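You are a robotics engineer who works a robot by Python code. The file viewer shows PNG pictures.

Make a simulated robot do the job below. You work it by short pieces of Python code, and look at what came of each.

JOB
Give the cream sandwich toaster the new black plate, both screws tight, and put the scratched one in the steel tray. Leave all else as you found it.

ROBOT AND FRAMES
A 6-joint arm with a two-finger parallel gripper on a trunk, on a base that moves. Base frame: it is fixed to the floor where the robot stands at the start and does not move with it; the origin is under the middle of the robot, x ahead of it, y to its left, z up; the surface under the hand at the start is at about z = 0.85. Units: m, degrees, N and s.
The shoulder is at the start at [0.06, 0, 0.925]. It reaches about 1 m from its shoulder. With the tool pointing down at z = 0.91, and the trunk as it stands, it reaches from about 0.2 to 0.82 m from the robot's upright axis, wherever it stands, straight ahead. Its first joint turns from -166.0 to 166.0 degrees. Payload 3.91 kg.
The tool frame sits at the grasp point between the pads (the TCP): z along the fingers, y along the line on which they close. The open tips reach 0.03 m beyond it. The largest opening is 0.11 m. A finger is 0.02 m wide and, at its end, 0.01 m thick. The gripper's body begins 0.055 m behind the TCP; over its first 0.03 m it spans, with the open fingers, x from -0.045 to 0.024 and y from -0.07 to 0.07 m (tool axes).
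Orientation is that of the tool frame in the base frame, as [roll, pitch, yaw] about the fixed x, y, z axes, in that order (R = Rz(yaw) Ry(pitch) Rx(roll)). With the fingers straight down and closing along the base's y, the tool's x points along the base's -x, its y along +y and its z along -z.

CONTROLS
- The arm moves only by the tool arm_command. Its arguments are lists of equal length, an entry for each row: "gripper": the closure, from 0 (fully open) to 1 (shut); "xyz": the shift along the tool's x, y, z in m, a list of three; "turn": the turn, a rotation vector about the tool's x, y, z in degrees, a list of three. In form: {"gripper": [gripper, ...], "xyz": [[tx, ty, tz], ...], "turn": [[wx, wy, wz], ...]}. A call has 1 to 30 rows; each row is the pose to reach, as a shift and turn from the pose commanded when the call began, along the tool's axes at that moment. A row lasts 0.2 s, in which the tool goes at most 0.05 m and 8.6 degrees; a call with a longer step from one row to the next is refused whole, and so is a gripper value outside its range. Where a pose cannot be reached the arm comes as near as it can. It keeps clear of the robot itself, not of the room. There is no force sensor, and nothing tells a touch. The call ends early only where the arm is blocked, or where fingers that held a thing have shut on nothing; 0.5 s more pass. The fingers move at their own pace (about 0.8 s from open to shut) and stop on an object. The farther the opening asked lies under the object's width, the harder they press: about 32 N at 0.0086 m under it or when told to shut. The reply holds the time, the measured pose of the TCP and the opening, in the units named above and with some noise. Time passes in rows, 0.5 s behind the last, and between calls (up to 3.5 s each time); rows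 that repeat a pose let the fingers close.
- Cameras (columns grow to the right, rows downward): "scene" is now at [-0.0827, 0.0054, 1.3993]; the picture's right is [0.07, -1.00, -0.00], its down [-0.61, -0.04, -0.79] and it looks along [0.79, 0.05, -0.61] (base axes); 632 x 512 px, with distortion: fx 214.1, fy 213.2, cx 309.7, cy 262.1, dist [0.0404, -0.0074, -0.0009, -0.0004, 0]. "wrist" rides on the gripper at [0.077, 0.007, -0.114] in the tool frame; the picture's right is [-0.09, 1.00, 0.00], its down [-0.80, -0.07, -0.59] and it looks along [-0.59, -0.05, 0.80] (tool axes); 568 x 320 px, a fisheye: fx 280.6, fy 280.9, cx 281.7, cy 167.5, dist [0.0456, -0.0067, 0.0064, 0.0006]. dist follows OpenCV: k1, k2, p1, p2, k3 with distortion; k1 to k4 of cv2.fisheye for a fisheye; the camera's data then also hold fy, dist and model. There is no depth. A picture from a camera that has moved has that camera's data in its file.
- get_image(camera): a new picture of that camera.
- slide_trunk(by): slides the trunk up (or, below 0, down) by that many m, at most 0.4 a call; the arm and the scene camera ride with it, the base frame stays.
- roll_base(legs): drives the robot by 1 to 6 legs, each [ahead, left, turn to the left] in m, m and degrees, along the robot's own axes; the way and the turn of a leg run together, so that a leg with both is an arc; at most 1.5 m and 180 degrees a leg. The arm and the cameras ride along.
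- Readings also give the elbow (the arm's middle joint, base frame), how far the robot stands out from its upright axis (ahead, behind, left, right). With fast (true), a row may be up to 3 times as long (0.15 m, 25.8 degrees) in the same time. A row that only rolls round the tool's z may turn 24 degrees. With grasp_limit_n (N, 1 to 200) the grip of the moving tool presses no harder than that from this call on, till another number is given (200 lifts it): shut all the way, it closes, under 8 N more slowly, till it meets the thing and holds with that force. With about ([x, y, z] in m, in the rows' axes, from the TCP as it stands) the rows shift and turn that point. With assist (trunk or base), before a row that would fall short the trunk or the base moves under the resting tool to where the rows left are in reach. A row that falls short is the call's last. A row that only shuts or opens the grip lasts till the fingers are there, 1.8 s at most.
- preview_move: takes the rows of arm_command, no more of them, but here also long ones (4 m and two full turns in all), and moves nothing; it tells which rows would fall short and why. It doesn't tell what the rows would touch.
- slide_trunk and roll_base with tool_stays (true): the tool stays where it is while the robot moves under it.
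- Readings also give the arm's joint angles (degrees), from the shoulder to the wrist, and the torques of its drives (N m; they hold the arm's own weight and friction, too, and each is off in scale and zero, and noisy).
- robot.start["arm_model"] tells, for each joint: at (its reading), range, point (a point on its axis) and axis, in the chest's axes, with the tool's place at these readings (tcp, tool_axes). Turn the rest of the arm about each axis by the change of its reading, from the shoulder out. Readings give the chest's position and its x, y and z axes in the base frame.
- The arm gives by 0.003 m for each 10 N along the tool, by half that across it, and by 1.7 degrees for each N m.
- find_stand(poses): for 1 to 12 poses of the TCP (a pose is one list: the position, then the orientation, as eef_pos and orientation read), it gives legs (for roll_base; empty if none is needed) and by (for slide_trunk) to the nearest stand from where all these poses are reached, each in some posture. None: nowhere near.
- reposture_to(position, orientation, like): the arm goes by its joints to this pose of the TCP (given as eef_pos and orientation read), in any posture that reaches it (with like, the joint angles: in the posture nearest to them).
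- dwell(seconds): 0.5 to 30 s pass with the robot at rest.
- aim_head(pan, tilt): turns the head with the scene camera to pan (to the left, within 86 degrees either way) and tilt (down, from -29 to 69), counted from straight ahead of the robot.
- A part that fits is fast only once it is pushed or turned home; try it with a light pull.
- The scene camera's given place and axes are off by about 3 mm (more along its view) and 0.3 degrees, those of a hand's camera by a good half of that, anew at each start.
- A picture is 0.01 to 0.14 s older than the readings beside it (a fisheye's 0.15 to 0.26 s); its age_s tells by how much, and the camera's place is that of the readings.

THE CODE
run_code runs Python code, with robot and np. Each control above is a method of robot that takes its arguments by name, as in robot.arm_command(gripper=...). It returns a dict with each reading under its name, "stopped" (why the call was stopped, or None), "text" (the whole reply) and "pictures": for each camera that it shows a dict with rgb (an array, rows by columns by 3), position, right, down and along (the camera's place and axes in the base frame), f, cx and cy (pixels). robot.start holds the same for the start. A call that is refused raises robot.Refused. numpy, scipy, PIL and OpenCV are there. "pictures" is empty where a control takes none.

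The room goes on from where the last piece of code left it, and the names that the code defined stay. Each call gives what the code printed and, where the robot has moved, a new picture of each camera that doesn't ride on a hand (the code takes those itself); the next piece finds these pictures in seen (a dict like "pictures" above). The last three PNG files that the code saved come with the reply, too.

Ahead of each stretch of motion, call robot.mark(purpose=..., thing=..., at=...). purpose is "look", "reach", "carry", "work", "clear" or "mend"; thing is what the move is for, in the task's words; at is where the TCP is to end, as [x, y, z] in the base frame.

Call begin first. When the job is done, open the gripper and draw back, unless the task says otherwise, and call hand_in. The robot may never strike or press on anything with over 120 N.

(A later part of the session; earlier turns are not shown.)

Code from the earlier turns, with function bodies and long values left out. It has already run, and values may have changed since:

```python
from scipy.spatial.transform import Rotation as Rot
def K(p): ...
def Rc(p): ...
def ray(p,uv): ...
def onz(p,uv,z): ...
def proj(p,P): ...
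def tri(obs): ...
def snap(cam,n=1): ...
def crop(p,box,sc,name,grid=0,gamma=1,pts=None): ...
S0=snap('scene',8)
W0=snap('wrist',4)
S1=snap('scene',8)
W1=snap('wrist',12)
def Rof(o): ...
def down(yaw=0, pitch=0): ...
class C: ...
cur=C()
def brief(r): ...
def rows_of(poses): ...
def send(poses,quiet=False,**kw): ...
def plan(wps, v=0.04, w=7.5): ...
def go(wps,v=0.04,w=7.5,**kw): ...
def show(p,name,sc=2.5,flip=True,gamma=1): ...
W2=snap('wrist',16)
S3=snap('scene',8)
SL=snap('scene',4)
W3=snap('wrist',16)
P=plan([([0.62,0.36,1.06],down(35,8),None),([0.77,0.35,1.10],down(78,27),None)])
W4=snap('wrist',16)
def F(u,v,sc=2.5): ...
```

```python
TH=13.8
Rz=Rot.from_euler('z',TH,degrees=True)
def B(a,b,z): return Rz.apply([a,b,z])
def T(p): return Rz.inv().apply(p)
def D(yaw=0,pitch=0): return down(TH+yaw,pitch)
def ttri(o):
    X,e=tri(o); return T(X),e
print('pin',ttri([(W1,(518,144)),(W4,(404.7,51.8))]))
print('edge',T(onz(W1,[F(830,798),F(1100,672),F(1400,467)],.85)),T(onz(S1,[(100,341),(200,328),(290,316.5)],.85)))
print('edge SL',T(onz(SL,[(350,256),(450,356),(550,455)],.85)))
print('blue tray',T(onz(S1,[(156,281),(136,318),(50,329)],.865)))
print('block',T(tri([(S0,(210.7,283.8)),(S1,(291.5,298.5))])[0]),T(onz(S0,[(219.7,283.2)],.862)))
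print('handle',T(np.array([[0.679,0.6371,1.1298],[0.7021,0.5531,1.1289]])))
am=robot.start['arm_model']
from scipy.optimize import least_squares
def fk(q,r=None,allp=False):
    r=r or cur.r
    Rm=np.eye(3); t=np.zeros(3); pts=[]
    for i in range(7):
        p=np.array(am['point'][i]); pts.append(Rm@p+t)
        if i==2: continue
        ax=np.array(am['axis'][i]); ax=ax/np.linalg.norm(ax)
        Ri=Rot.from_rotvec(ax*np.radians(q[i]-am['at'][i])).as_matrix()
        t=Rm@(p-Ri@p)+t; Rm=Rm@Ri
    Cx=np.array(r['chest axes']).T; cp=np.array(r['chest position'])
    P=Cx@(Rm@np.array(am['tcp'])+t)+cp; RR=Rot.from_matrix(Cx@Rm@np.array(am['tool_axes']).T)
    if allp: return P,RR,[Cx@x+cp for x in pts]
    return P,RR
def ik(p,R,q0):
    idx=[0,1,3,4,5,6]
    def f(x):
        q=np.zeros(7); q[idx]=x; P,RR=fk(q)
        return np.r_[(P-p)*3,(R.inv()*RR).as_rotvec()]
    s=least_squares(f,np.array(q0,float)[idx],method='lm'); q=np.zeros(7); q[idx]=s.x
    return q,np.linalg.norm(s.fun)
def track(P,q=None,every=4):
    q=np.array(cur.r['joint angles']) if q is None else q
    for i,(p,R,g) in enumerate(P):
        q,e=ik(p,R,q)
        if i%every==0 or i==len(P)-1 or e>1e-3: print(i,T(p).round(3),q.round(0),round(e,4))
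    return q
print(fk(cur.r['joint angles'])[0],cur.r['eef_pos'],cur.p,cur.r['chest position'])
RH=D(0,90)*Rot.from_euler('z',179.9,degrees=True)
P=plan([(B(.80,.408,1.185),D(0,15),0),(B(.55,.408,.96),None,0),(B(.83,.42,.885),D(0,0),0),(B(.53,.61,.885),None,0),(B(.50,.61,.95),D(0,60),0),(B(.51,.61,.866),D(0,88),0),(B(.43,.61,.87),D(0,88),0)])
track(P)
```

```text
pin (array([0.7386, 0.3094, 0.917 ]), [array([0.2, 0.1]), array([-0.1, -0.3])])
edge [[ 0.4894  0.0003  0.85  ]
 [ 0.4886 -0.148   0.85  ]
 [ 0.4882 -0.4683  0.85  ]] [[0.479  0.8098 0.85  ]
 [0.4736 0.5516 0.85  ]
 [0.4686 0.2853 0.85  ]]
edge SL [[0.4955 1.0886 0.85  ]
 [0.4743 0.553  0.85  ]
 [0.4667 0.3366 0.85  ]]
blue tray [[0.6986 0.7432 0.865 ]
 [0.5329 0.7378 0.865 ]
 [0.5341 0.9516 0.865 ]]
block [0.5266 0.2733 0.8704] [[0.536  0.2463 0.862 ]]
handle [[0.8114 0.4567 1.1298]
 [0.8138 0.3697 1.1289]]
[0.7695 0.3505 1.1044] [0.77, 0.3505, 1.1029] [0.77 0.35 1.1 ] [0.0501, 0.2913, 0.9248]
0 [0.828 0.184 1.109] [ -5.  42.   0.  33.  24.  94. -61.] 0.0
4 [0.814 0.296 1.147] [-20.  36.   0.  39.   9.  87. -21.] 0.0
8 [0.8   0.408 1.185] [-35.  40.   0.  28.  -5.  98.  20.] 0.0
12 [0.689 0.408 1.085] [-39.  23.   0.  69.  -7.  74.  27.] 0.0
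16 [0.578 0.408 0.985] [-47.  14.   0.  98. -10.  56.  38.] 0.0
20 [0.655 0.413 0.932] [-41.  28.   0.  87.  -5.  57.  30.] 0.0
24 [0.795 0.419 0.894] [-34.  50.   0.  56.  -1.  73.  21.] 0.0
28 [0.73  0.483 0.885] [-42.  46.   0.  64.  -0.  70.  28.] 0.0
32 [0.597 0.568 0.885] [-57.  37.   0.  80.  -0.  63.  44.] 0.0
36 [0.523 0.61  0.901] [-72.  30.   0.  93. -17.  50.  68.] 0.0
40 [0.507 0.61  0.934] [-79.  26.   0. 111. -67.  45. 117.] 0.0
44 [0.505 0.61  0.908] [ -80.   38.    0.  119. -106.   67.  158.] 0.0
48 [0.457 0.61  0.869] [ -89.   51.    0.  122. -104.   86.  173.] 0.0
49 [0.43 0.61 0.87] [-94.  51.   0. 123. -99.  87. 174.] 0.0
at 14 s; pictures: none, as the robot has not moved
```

```python
LOG=[]
_send=send
def send(poses,quiet=False,**kw):
    r=_send(poses,True,**kw)
    e=T(np.array(r['eef_pos'])-cur.p); eo=T((Rof(r['orientation'])*cur.R.inv()).as_rotvec(degrees=True))
    LOG.append((cur.p.copy(),cur.R,r))
    if not quiet: print('t',r['time_s'],'cmd',T(cur.p),'err mm',(e*1000).round(1),'deg',eo.round(2),'gap',r['finger_gap'],'\n  q',r['joint angles'],'tau',r['joint torques'],'chest',r['chest position'])
    return r
WS={}
def wsnap(name,n=12):
    p=snap('wrist',n); p['cp']=cur.p.copy(); p['cR']=cur.R; p['r']=cur.r; WS[name]=p
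    print(name,'cam in cmd frame',cur.R.inv().apply(p['position']-cur.p))
    return p
tgt=B(.795,.408,1.18)
robot.mark(purpose='reach',thing="toaster's lid handle",at=tgt.tolist())
robot.aim_head(pan=20,tilt=36)
r=go([(B(.815,.24,1.19),D(35,20),0.2),(tgt,D(0,15),0)],v=.035)
```

```text
t 18.8 cmd [0.795 0.408 1.18 ] err mm [ 1.9  3.2 -2.5] deg [-0.19 -0.2   0.15] gap 0.1095 
  q [-35.0, 38.8, 0.0, 30.7, -5.6, 96.3, 20.0] tau [-1.11, -25.15, 0.37, -14.84, -1.44, -0.26, 0.01] chest [0.0491, 0.2925, 0.9248]
at 19 s; pictures: scene
```

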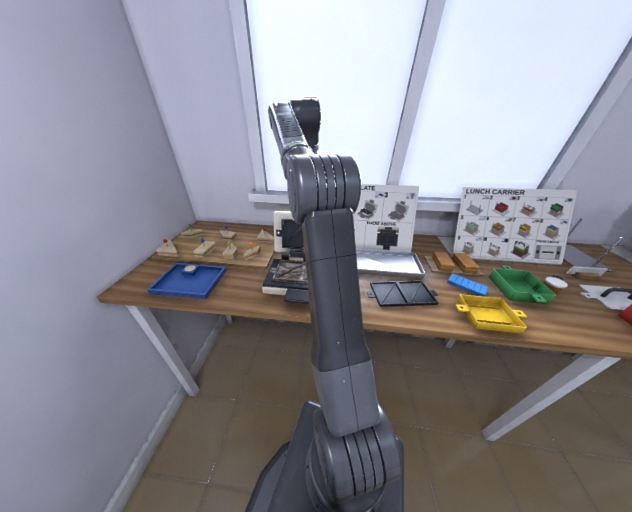

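```python
W5=wsnap('5'); show(W5,'a.png'); crop(W5,(140,20,420,220),5,'b.png',10,gamma=.7)
```

```text
5 cam in cmd frame [ 0.0777  0.0094 -0.1121]
at 19 s; pictures: a.png, b.png
```

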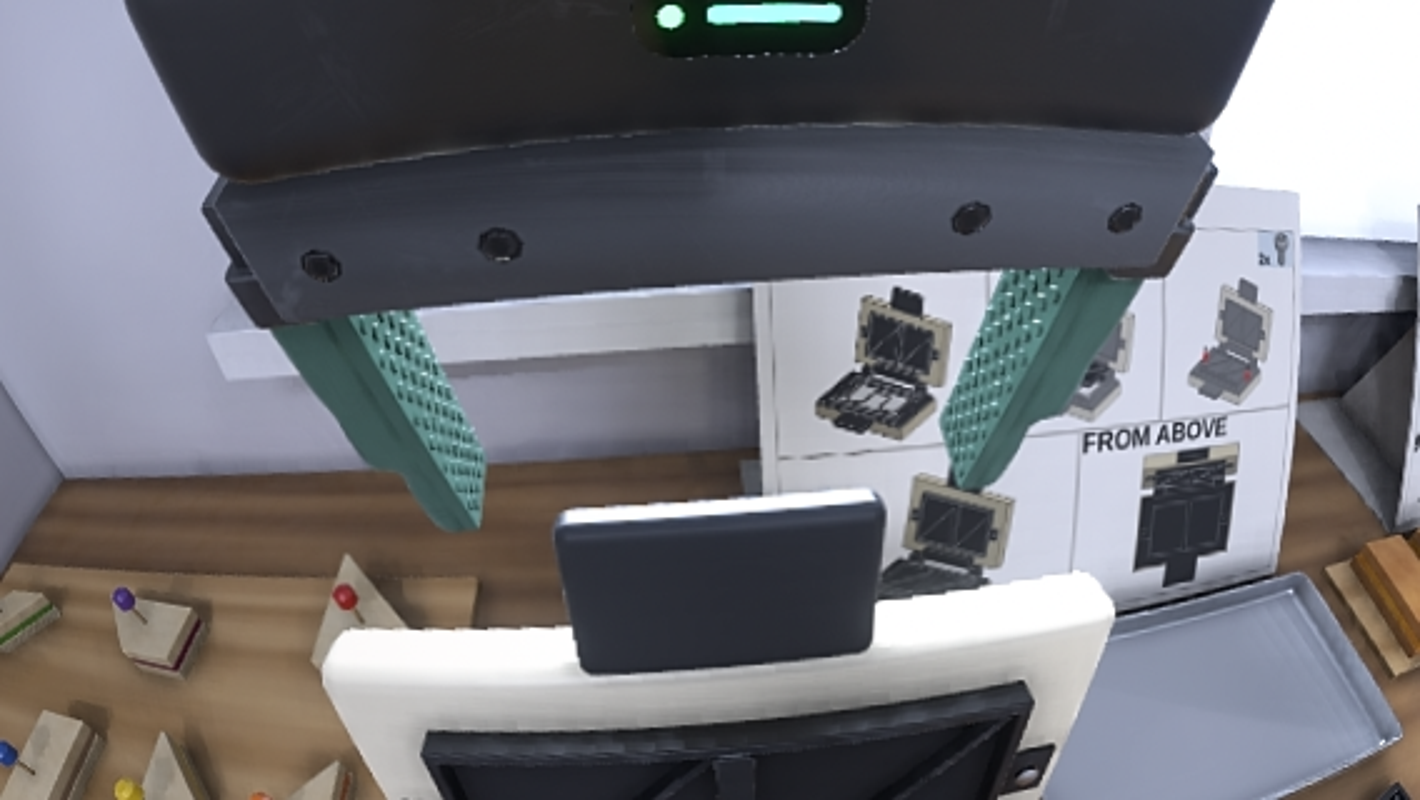

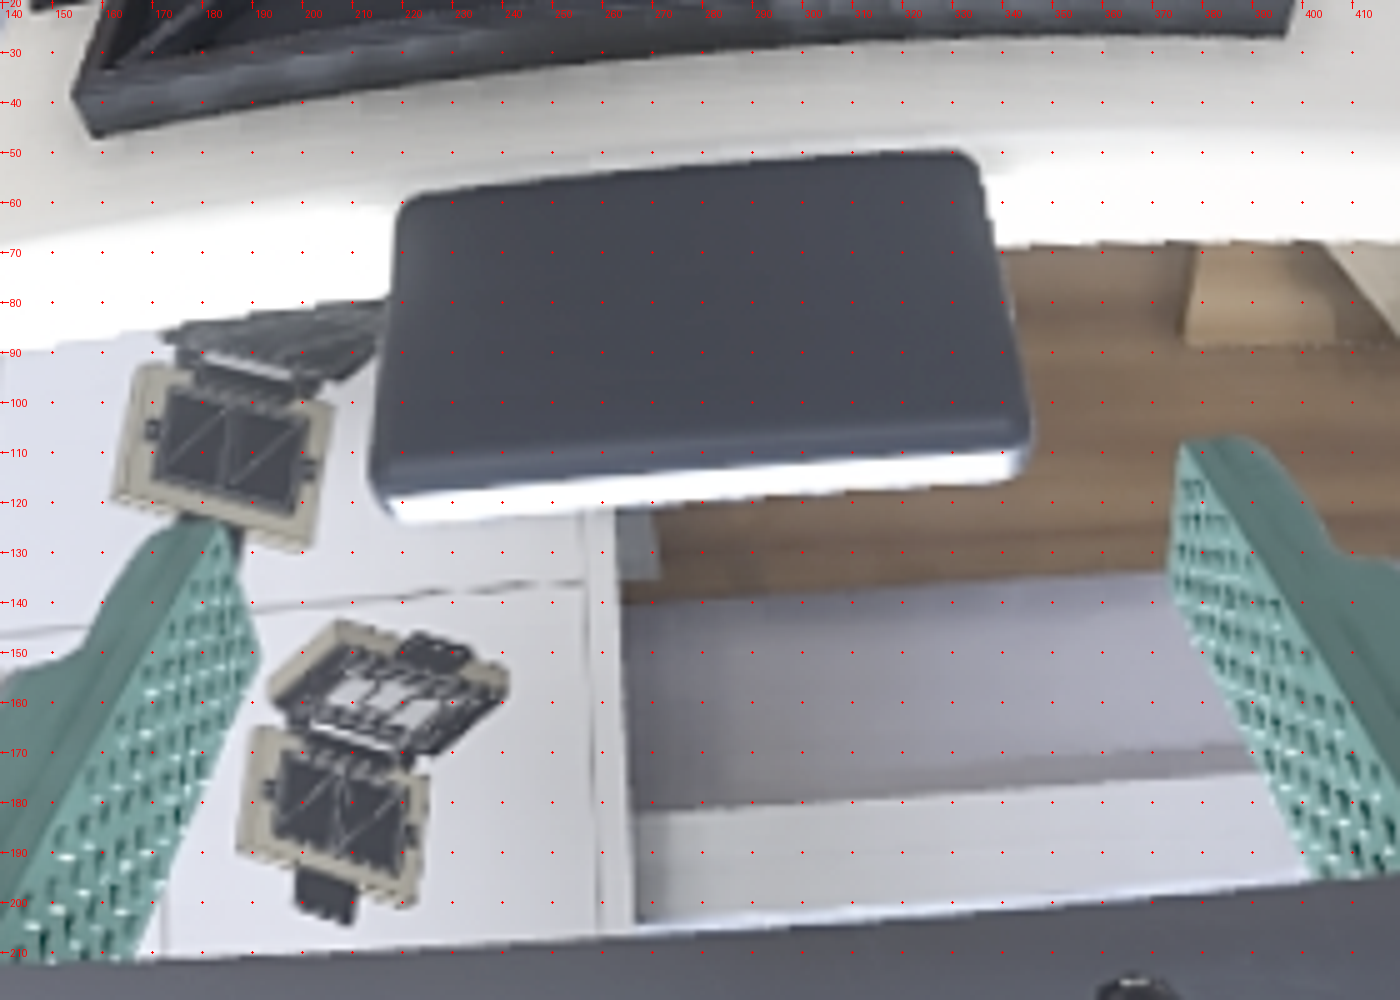

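```python
print(ttri([(W5,(214,119)),(W2,F(46,351))]))
print(ttri([(W5,(214,119)),(S0,(177,184.5)),(S1,(252,192.3))]))
print(ttri([(W5,(346,111)),(S0,(150.5,185.5)),(S1,(226,193.5))]))
print(ttri([(W5,(219,59)),(W2,F(47,482))]))
print('upper plate corner',ttri([(W5,(154,38.5)),(W2,F(143,535))]))
# nominal mount
Ms=[]
for p,rr in [(W0,robot.start),(W5,cur.r)]:
    Ms.append(Rof(rr['orientation']).inv().as_matrix()@Rc(p)); print(Ms[-1],Rof(rr['orientation']).inv().apply(p['position']-rr['eef_pos']))
Mm=Rot.from_matrix(np.array(Ms)).mean().as_matrix()
TC=dict(W0); TC.update(position=np.array([0.077,0.007,-0.114]),right=Mm[:,0],down=Mm[:,1],along=Mm[:,2])
def ony(p,uv,y):
    d=ray(p,uv); o=np.array(p['position']); return o+d*((y-o[1])/d[:,1])[:,None]
print(ony(TC,[(184,124),(191.5,151)],-.0548),ony(TC,[(375.5,108),(373,138)],.0548))
print(onz(TC,[(184,124),(191.5,151),(375.5,108),(373,138),(237.5,118),(319,111),(242.5,145)],.03))
```

```text
(array([0.8108, 0.365 , 1.1257]), [array([ 0.9, -1.7]), array([-0.7,  1. ])])
(array([0.8067, 0.3674, 1.1315]), [array([ 1.7, -0.8]), array([-0.2,  0.2]), array([ 0.5, -0.4])])
(array([0.8089, 0.4545, 1.1308]), [array([ 3.9, -1.1]), array([0.3, 0.2]), array([ 0.5, -0.3])])
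(array([0.7927, 0.3655, 1.0755]), [array([ 1., -2.]), array([-1. ,  1.2])])
upper plate corner (array([0.774 , 0.31  , 1.0572]), [array([ 0.5, -1. ]), array([-0.6,  0.8])])
[[-0.0883 -0.8024 -0.5903]
 [ 0.9961 -0.07   -0.0538]
 [ 0.0019 -0.5927  0.8054]] [ 0.0774  0.0043 -0.1152]
[[-0.089  -0.8018 -0.5909]
 [ 0.996  -0.0718 -0.0526]
 [-0.0002 -0.5932  0.805 ]] [ 0.0785  0.0062 -0.1153]
[[ 0.0114 -0.0548  0.0238]
 [-0.0065 -0.0548  0.023 ]] [[ 0.0089  0.0548  0.0299]
 [-0.0109  0.0548  0.0294]]
[[ 0.0085 -0.0576  0.03  ]
 [-0.0108 -0.058   0.03  ]
 [ 0.0088  0.0548  0.03  ]
 [-0.0113  0.055   0.03  ]
 [ 0.0086 -0.0246  0.03  ]
 [ 0.0089  0.0219  0.03  ]
 [-0.0097 -0.0247  0.03  ]]
at 19 s; pictures: none, as the robot has not moved
```

```python
H=np.array([0.7386,0.917]); LB=0.4075
def lidpose(phi,pitch,al=0.210,no=0.0144):
    f=np.radians(phi); u=np.array([-np.cos(f),np.sin(f)]); n=np.array([np.sin(f),np.cos(f)])
    P=H+al*u+no*n; R=D(0,pitch)
    return B(P[0],LB,P[1])-R.apply([0,0,.018]),R
SA=snap('scene',8)
p,R=lidpose(105,8)
robot.mark(purpose='reach',thing="toaster's lid handle",at=p.tolist())
send(plan([(p,R,0)],v=.018)+[(p,R,1.0)],grasp_limit_n=8)
p,R=lidpose(100,8)
robot.mark(purpose='work',thing="toaster's lid",at=p.tolist())
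send([lidpose(f,8)+(1.0,) for f in (104,102,100)])
```

```text
t 21.8 cmd [0.8044 0.4075 1.1339] err mm [-0.   2.9 -3.3] deg [-0.   0.  -0.4] gap 0.09 
  q [-33.8, 43.3, 0.0, 29.2, -2.8, 100.0, 19.9] tau [0.04, -26.11, 0.75, -14.37, -1.82, -0.07, -0.04] chest [0.0493, 0.2927, 0.9248]
t 22.8 cmd [0.7867 0.4075 1.1391] err mm [-0.2  3.1 -1.4] deg [-0.  -0.1 -0.4] gap 0.09 
  q [-34.3, 40.0, 0.0, 33.7, -2.9, 98.6, 20.6] tau [1.77, -26.27, 0.7, -15.56, -2.97, 0.43, -0.25] chest [0.0502, 0.2938, 0.9241]
at 23 s; pictures: scene
```

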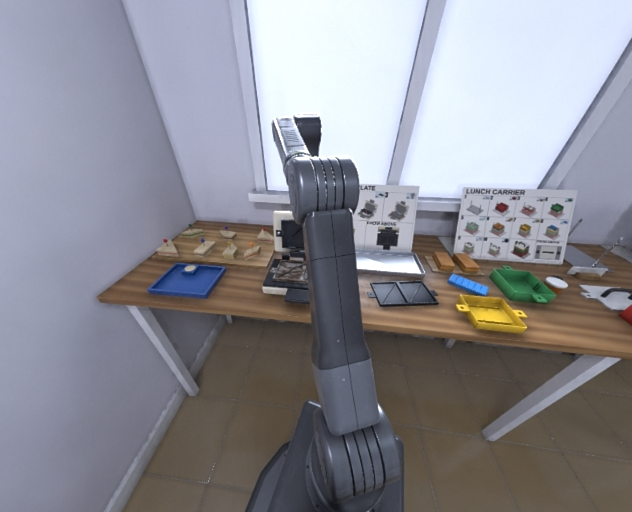

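```python
W6=wsnap('6'); show(W6,'a.png'); SB=snap('scene',8)
a=np.hstack([SA['rgb'][195:310,250:320],SB['rgb'][195:310,250:320]]); crop(a,(0,0,140,115),8,'b.png',10)
```

```text
6 cam in cmd frame [ 0.0784  0.0093 -0.1133]
at 23 s; pictures: a.png, b.png
```

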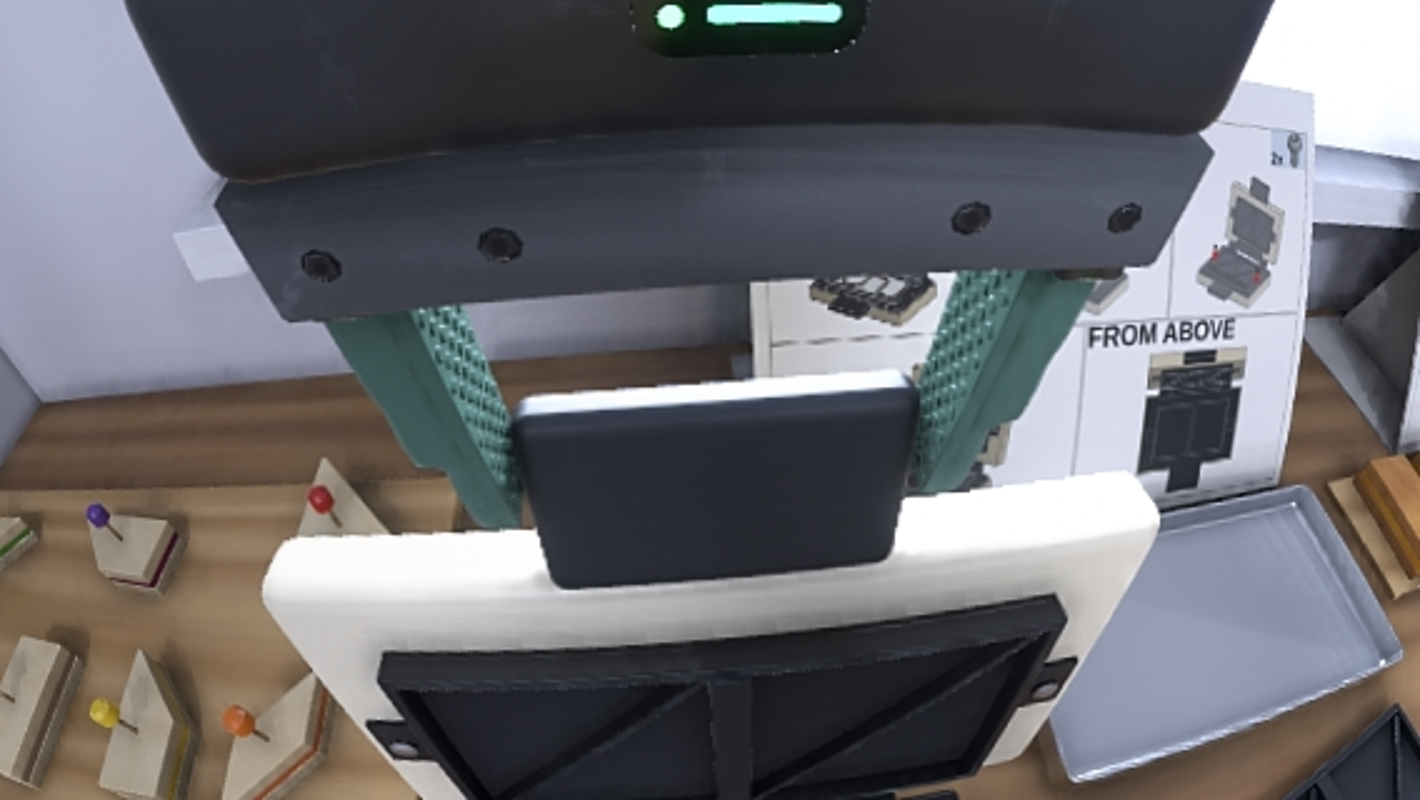

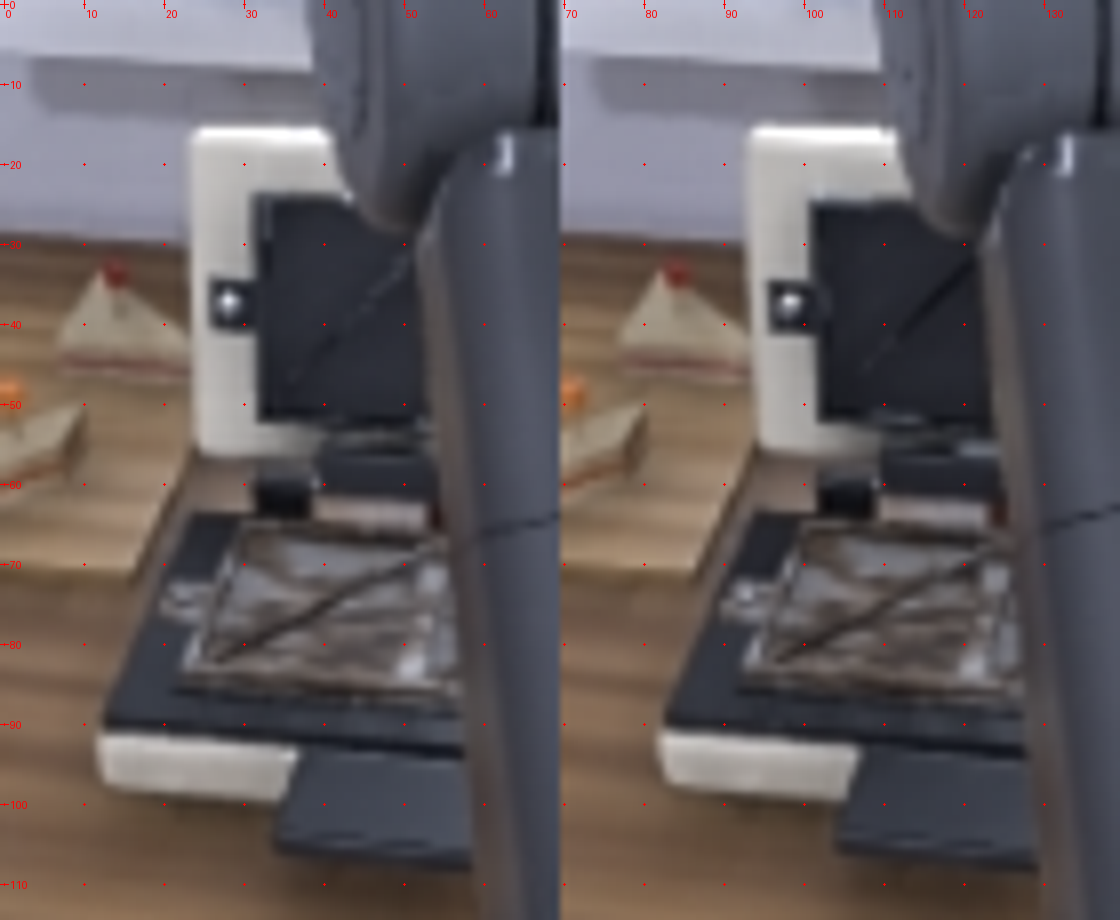

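```python
def pair(p,u1,u2,wid):
    d1,d2=T(ray(p,[u1,u2])); o=T(p['position'])
    s=np.linalg.lstsq(np.c_[-d1,d2],np.array([0,wid,0]),rcond=None)[0]
    m=o+(s[0]*d1+s[1]*d2)/2
    rel=m[[0,2]]-H
    return m,np.hypot(*rel).round(4),np.degrees(np.arctan2(rel[1],-rel[0])).round(1)
print(pair(W5,(154,38.5),F(421,755),.196),pair(W6,F(1068,618),F(378,677),.196))
print(pair(W5,(213.5,116),(346,108),.09),pair(W6,F(919,391),F(512,421),.09))
print(pair(W5,F(1022,682),F(427,731),.196),pair(W6,F(1056,594),F(384,652),.196))
```

```text
(array([0.7739, 0.4087, 1.0601]), np.float64(0.1474), np.float64(103.9)) (array([0.7622, 0.408 , 1.0621]), np.float64(0.147), np.float64(99.2))
(array([0.812 , 0.4084, 1.1239]), np.float64(0.2195), np.float64(109.5)) (array([0.7944, 0.4077, 1.129 ]), np.float64(0.2192), np.float64(104.8))
(array([0.7831, 0.4088, 1.0579]), np.float64(0.1478), np.float64(107.5)) (array([0.7708, 0.408 , 1.0607]), np.float64(0.1472), np.float64(102.6))
at 23 s; pictures: none, as the robot has not moved
```

```python
LB=0.4082
p,R=lidpose(1.0,8)
robot.mark(purpose='work',thing="toaster's lid (shut, to get at the screwdriver)",at=p.tolist())
r=send([lidpose(f,8)+(1.0,) for f in (97,92,86,79,72,65,58,51,44,37,30,24,18,13,9,6,4,2.5,1.5)])
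```

```text
t 27.0 cmd [0.5265 0.4082 0.9547] err mm [-3.3  3.1 -1.1] deg [-0.   0.1  0.2] gap 0.0901 
  q [-49.2, 12.6, 0.0, 103.4, -5.3, 57.6, 38.1] tau [1.23, -10.52, 0.48, -14.41, -3.23, -0.64, 0.06] chest [0.0474, 0.2927, 0.9251]
at 27 s; pictures: scene
```

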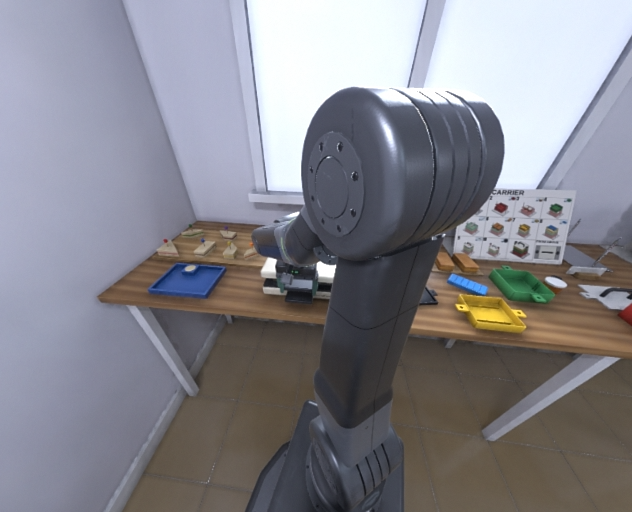

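```python
W7=wsnap('7'); show(W7,'a.png'); SB=snap('scene',8); crop(SB,(220,200,350,320),8,'b.png',10)
```

```text
7 cam in cmd frame [ 0.0815  0.0085 -0.1153]
at 27 s; pictures: a.png, b.png
```

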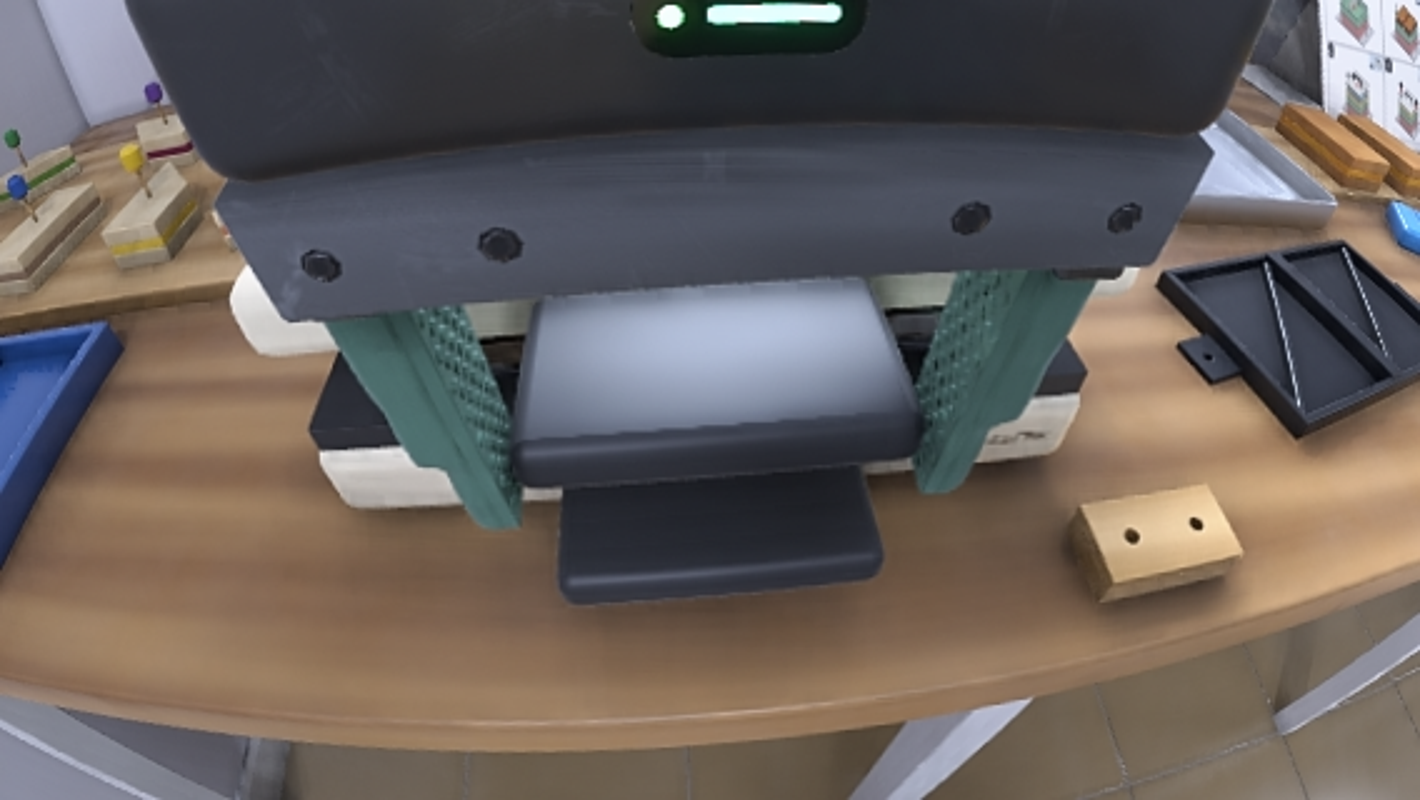

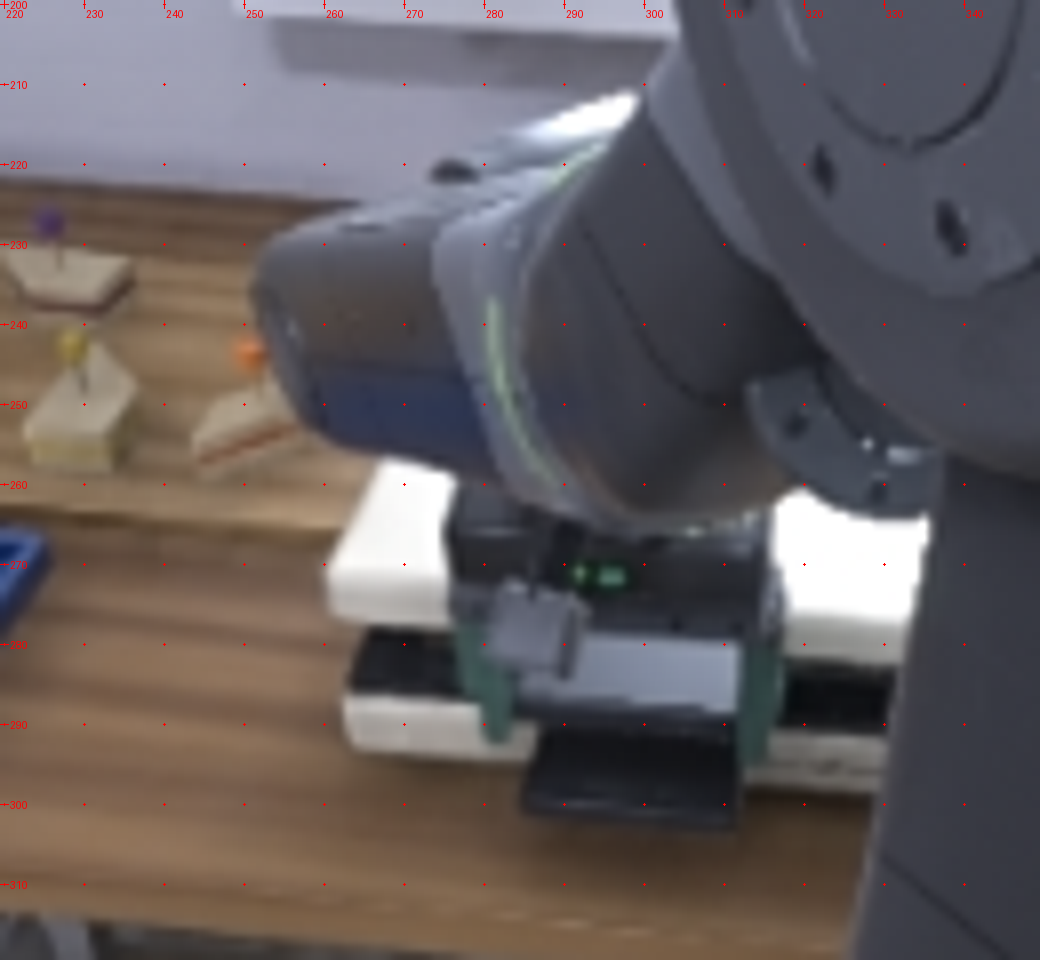

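```python
print('edge',T(onz(W7,[F(100,695),F(400,723),F(800,709),F(1200,622)],.85)))
print('handle',pair(W7,F(920,432),F(513,463),.09))
print('blue',T(onz(W7,[F(124,347),F(0,568)],.85)),'toaster left',T(onz(W7,[F(308,430)],.902)))
LID_SHUT=(cur.p.copy(),cur.R)
robot.mark(purpose='clear',thing="toaster's lid",at=B(.535,.408,1.02).tolist())
send([(cur.p,cur.R,0.0)],quiet=True)
robot.mark(purpose='reach',thing='screwdriver',at=B(.825,.419,.885).tolist())
r=go([(B(.53,.408,1.005),None,0,.028),(B(.57,.409,1.03),None,0.1),(B(.76,.416,1.03),D(0,0),.35),(B(.815,.418,.985),None,.45,.025)])
```

```text
edge [[0.4934 0.6387 0.85  ]
 [0.494  0.5111 0.85  ]
 [0.4935 0.3882 0.85  ]
 [0.4966 0.2413 0.85  ]]
handle (array([0.5239, 0.409 , 0.9397]), np.float64(0.2159), np.float64(6.0))
blue [[0.69   0.7334 0.85  ]
 [0.5442 0.7347 0.85  ]] toaster left [[0.5714 0.5383 0.902 ]]
t 31.6 cmd [0.815 0.418 0.985] err mm [ 0.8  1.1 -2.7] deg [-0.2  0.2  0.1] gap 0.0735 
  q [-33.4, 49.9, 0.0, 40.3, -0.1, 90.0, 19.7] tau [-1.07, -29.02, 0.53, -14.49, -1.42, -0.02, -0.09] chest [0.0489, 0.2927, 0.925]
at 32 s; pictures: scene
```

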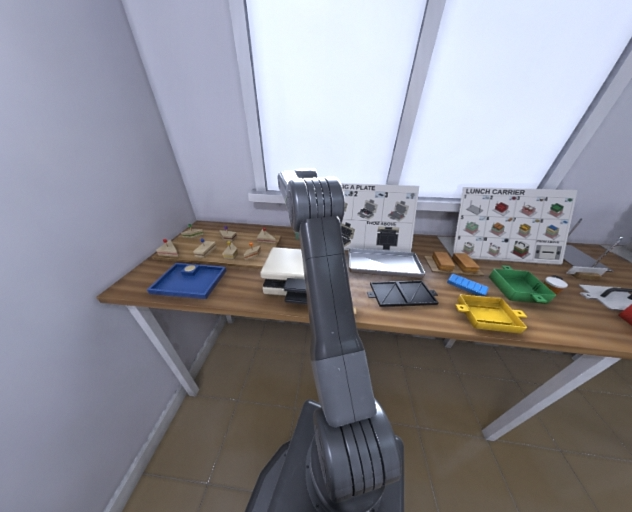

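```python
W8=wsnap('8'); show(W8,'a.png'); crop(W8,(210,0,350,215),5,'b.png',10,gamma=.7); SB=snap('scene',8); crop(SB,(220,200,350,320),8,'c.png',10)
```

```text
8 cam in cmd frame [ 0.0775  0.0086 -0.1101]
at 32 s; pictures: a.png, b.png, c.png
```

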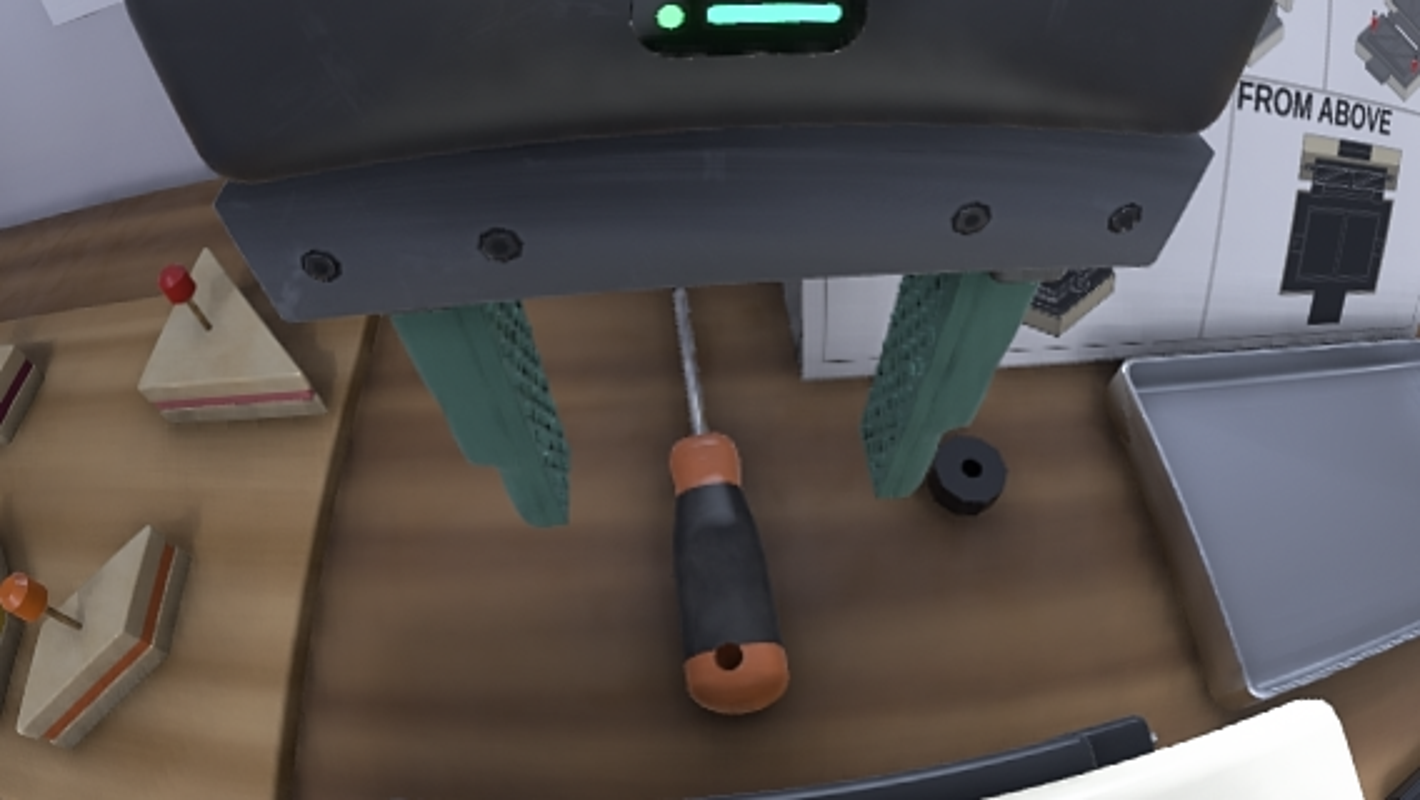

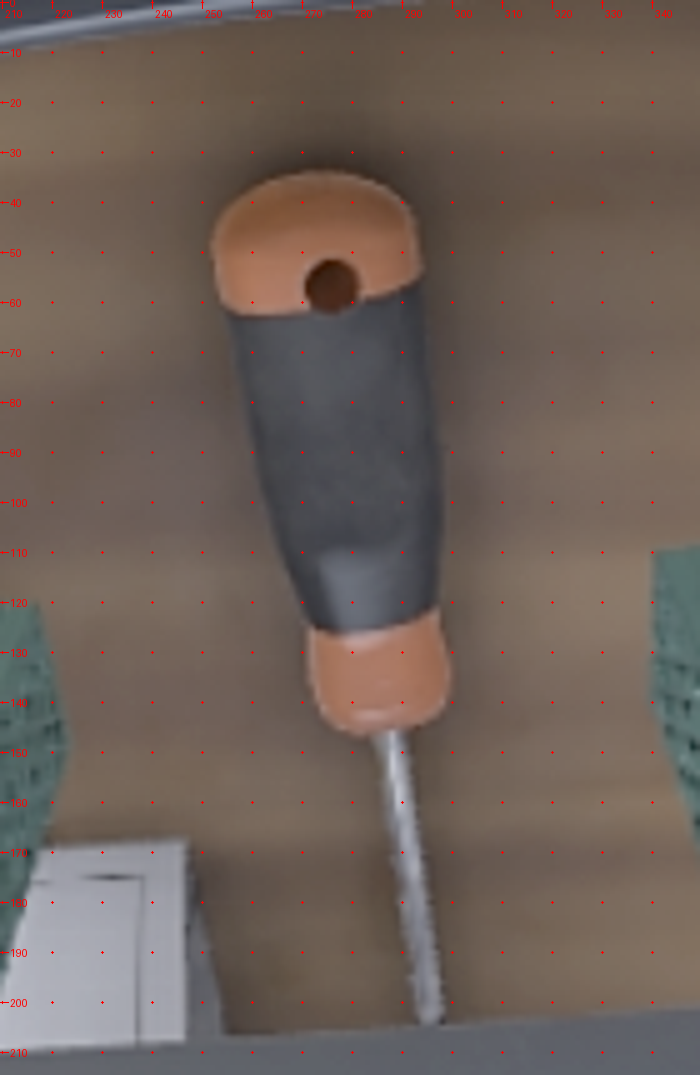

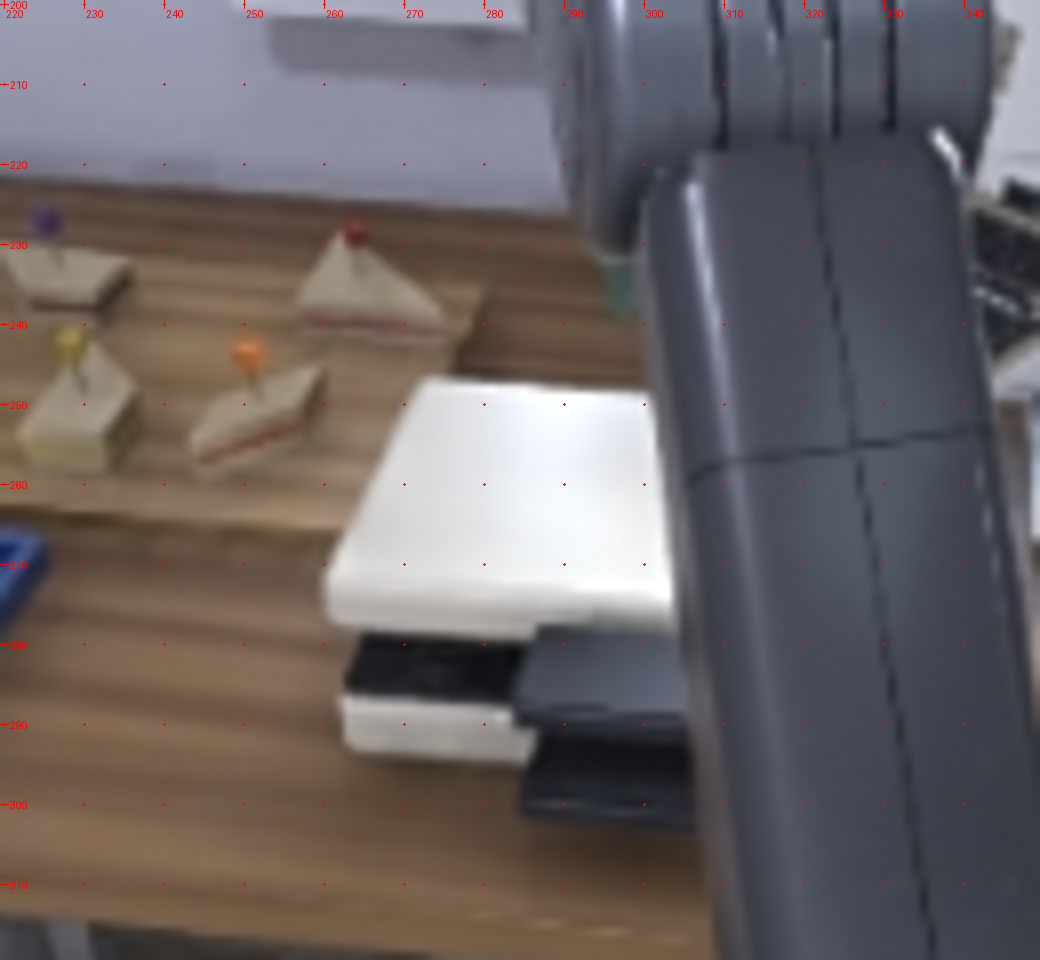

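```python
print('card corner',ttri([(W4,(299.5,93)),(W8,(246.5,167.3))]))
print('knob',ttri([(W4,(317.6,62.7)),(W8,F(971,468))]))
prof=[((252,49),(293.3,46)),((255,63),(293.7,58)),((258.5,80),(296.3,77)),((262.5,100),(298.3,97)),((265.5,111),(298.3,108)),((271,125),(297,121)),((271.3,134),(299.5,132))]
for l,rr in prof:
    P=T(onz(W8,[l,rr],.864)); print(P.mean(0),np.linalg.norm(P[1]-P[0]).round(4))
print(T(onz(W8,[(273,33.7),(287.5,145),(295.7,203)],.864)))
def onplane(p,uv,p2,uv2):
    d=ray(p2,uv2); n=np.cross(d[0],d[1]); o=np.array(p['position']); dd=ray(p,uv)
    return o+dd*((np.array(p2['position'])-o)@n/(dd@n))[:,None]
print('shaft',T(onplane(W4,[(328,104.8),(290,118.8)],W8,[(287.7,147),(295.7,203)])))
d=ray(W4,[(362,82),(366,100)]); print('W4 width',np.arccos(d[0]@d[1])*np.linalg.norm(B(.815,.42,.864)-W4['position']))
print('lid back corner',T(onz(W8,[F(1330,705)],.952)))
```

```text
card corner (array([0.9094, 0.374 , 0.8589]), [array([ 0.6, -0.7]), array([0.4, 1.4])])
knob (array([0.8533, 0.3179, 0.8706]), [array([ 0.2, -0.2]), array([0.1, 0.5])])
[0.786 0.414 0.864] 0.0337
[0.7972 0.4143 0.864 ] 0.0323
[0.8133 0.4154 0.864 ] 0.0323
[0.832  0.4163 0.864 ] 0.0317
[0.8427 0.4167 0.864 ] 0.0296
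[0.8566 0.4175 0.864 ] 0.0243
[0.8672 0.418  0.864 ] 0.0267
[[0.7748 0.4154 0.864 ]
 [0.8807 0.419  0.864 ]
 [0.9582 0.4227 0.864 ]]
shaft [[0.8791 0.419  0.8675]
 [0.9554 0.4226 0.865 ]]
W4 width 0.03071184742640304
lid back corner [[0.7323 0.276  0.952 ]]
at 32 s; pictures: none, as the robot has not moved
```

```python
DR_HOME=(B(.822,.4158,.888),D(2.7,0))
robot.mark(purpose='reach',thing='screwdriver',at=DR_HOME[0].tolist())
P=plan([(B(.822,.4158,.93),DR_HOME[1],.45,.028),(DR_HOME[0],None,None,.015)])
r=send(P+[DR_HOME+(1.0,)],grasp_limit_n=25)
show(snap('wrist',4),'a.png')
if 0.026<r['finger_gap']<0.037:
    robot.mark(purpose='carry',thing='screwdriver',at=B(.526,.635,.887).tolist())
    r=go([(B(.822,.417,.92),None,None,.016),(B(.815,.43,1.01),None,None,.03),(B(.77,.47,1.03),D(2,0),None),(B(.56,.625,1.02),D(0,0),None),(B(.53,.635,.98),None,None,.03),(B(.526,.635,.90),None,None,.025)])
```

```text
t 35.4 cmd [0.822  0.4158 0.888 ] err mm [-0.7  2.3 -1.7] deg [-0.21  0.29 -0.3 ] gap 0.0329 
  q [-33.0, 54.4, 0.0, 47.5, -0.1, 78.2, 17.1] tau [-1.15, -30.53, 0.74, -14.15, -1.39, 0.02, -0.08] chest [0.0491, 0.2928, 0.925]
t 40.7 cmd [0.526 0.635 0.9  ] err mm [ 0.4  2.  -0.2] deg [-0.4  0.1 -0.1] gap 0.0329 
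  q [-67.9, 35.4, 0.0, 79.9, -0.1, 64.9, 54.6] tau [-0.67, -21.16, 0.96, -12.39, -1.38, 0.0, -0.11] chest [0.0475, 0.2927, 0.924]
at 41 s; pictures: scene, a.png
```

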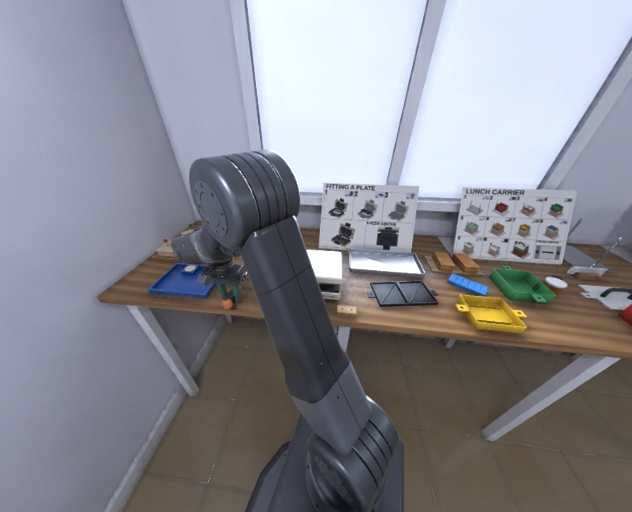

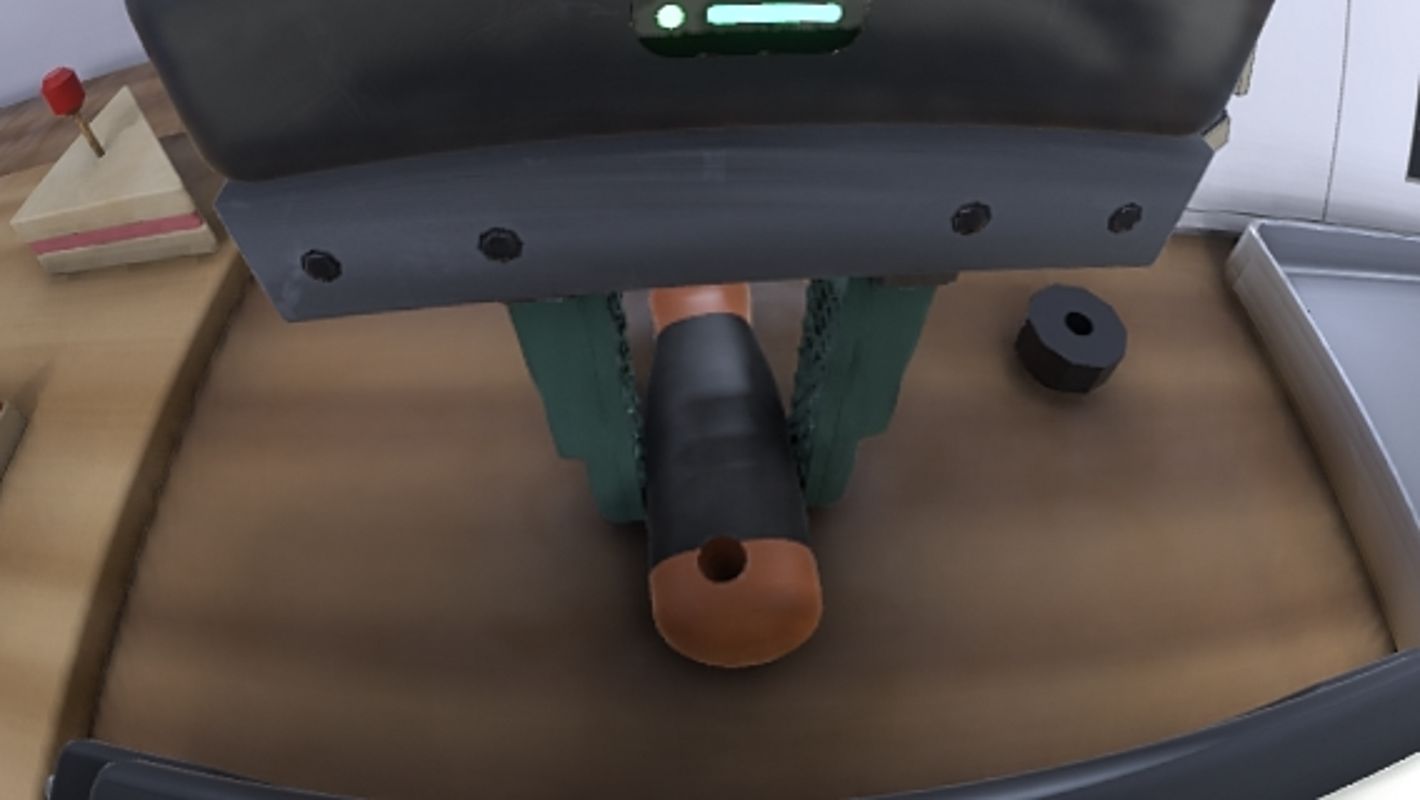

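```python
W9=wsnap('9'); show(W9,'a.png'); SB=snap('scene',8); crop(SB,(180,220,310,330),8,'c.png',10)
```

```text
9 cam in cmd frame [ 0.0783  0.0087 -0.1139]
at 41 s; pictures: a.png, c.png
```

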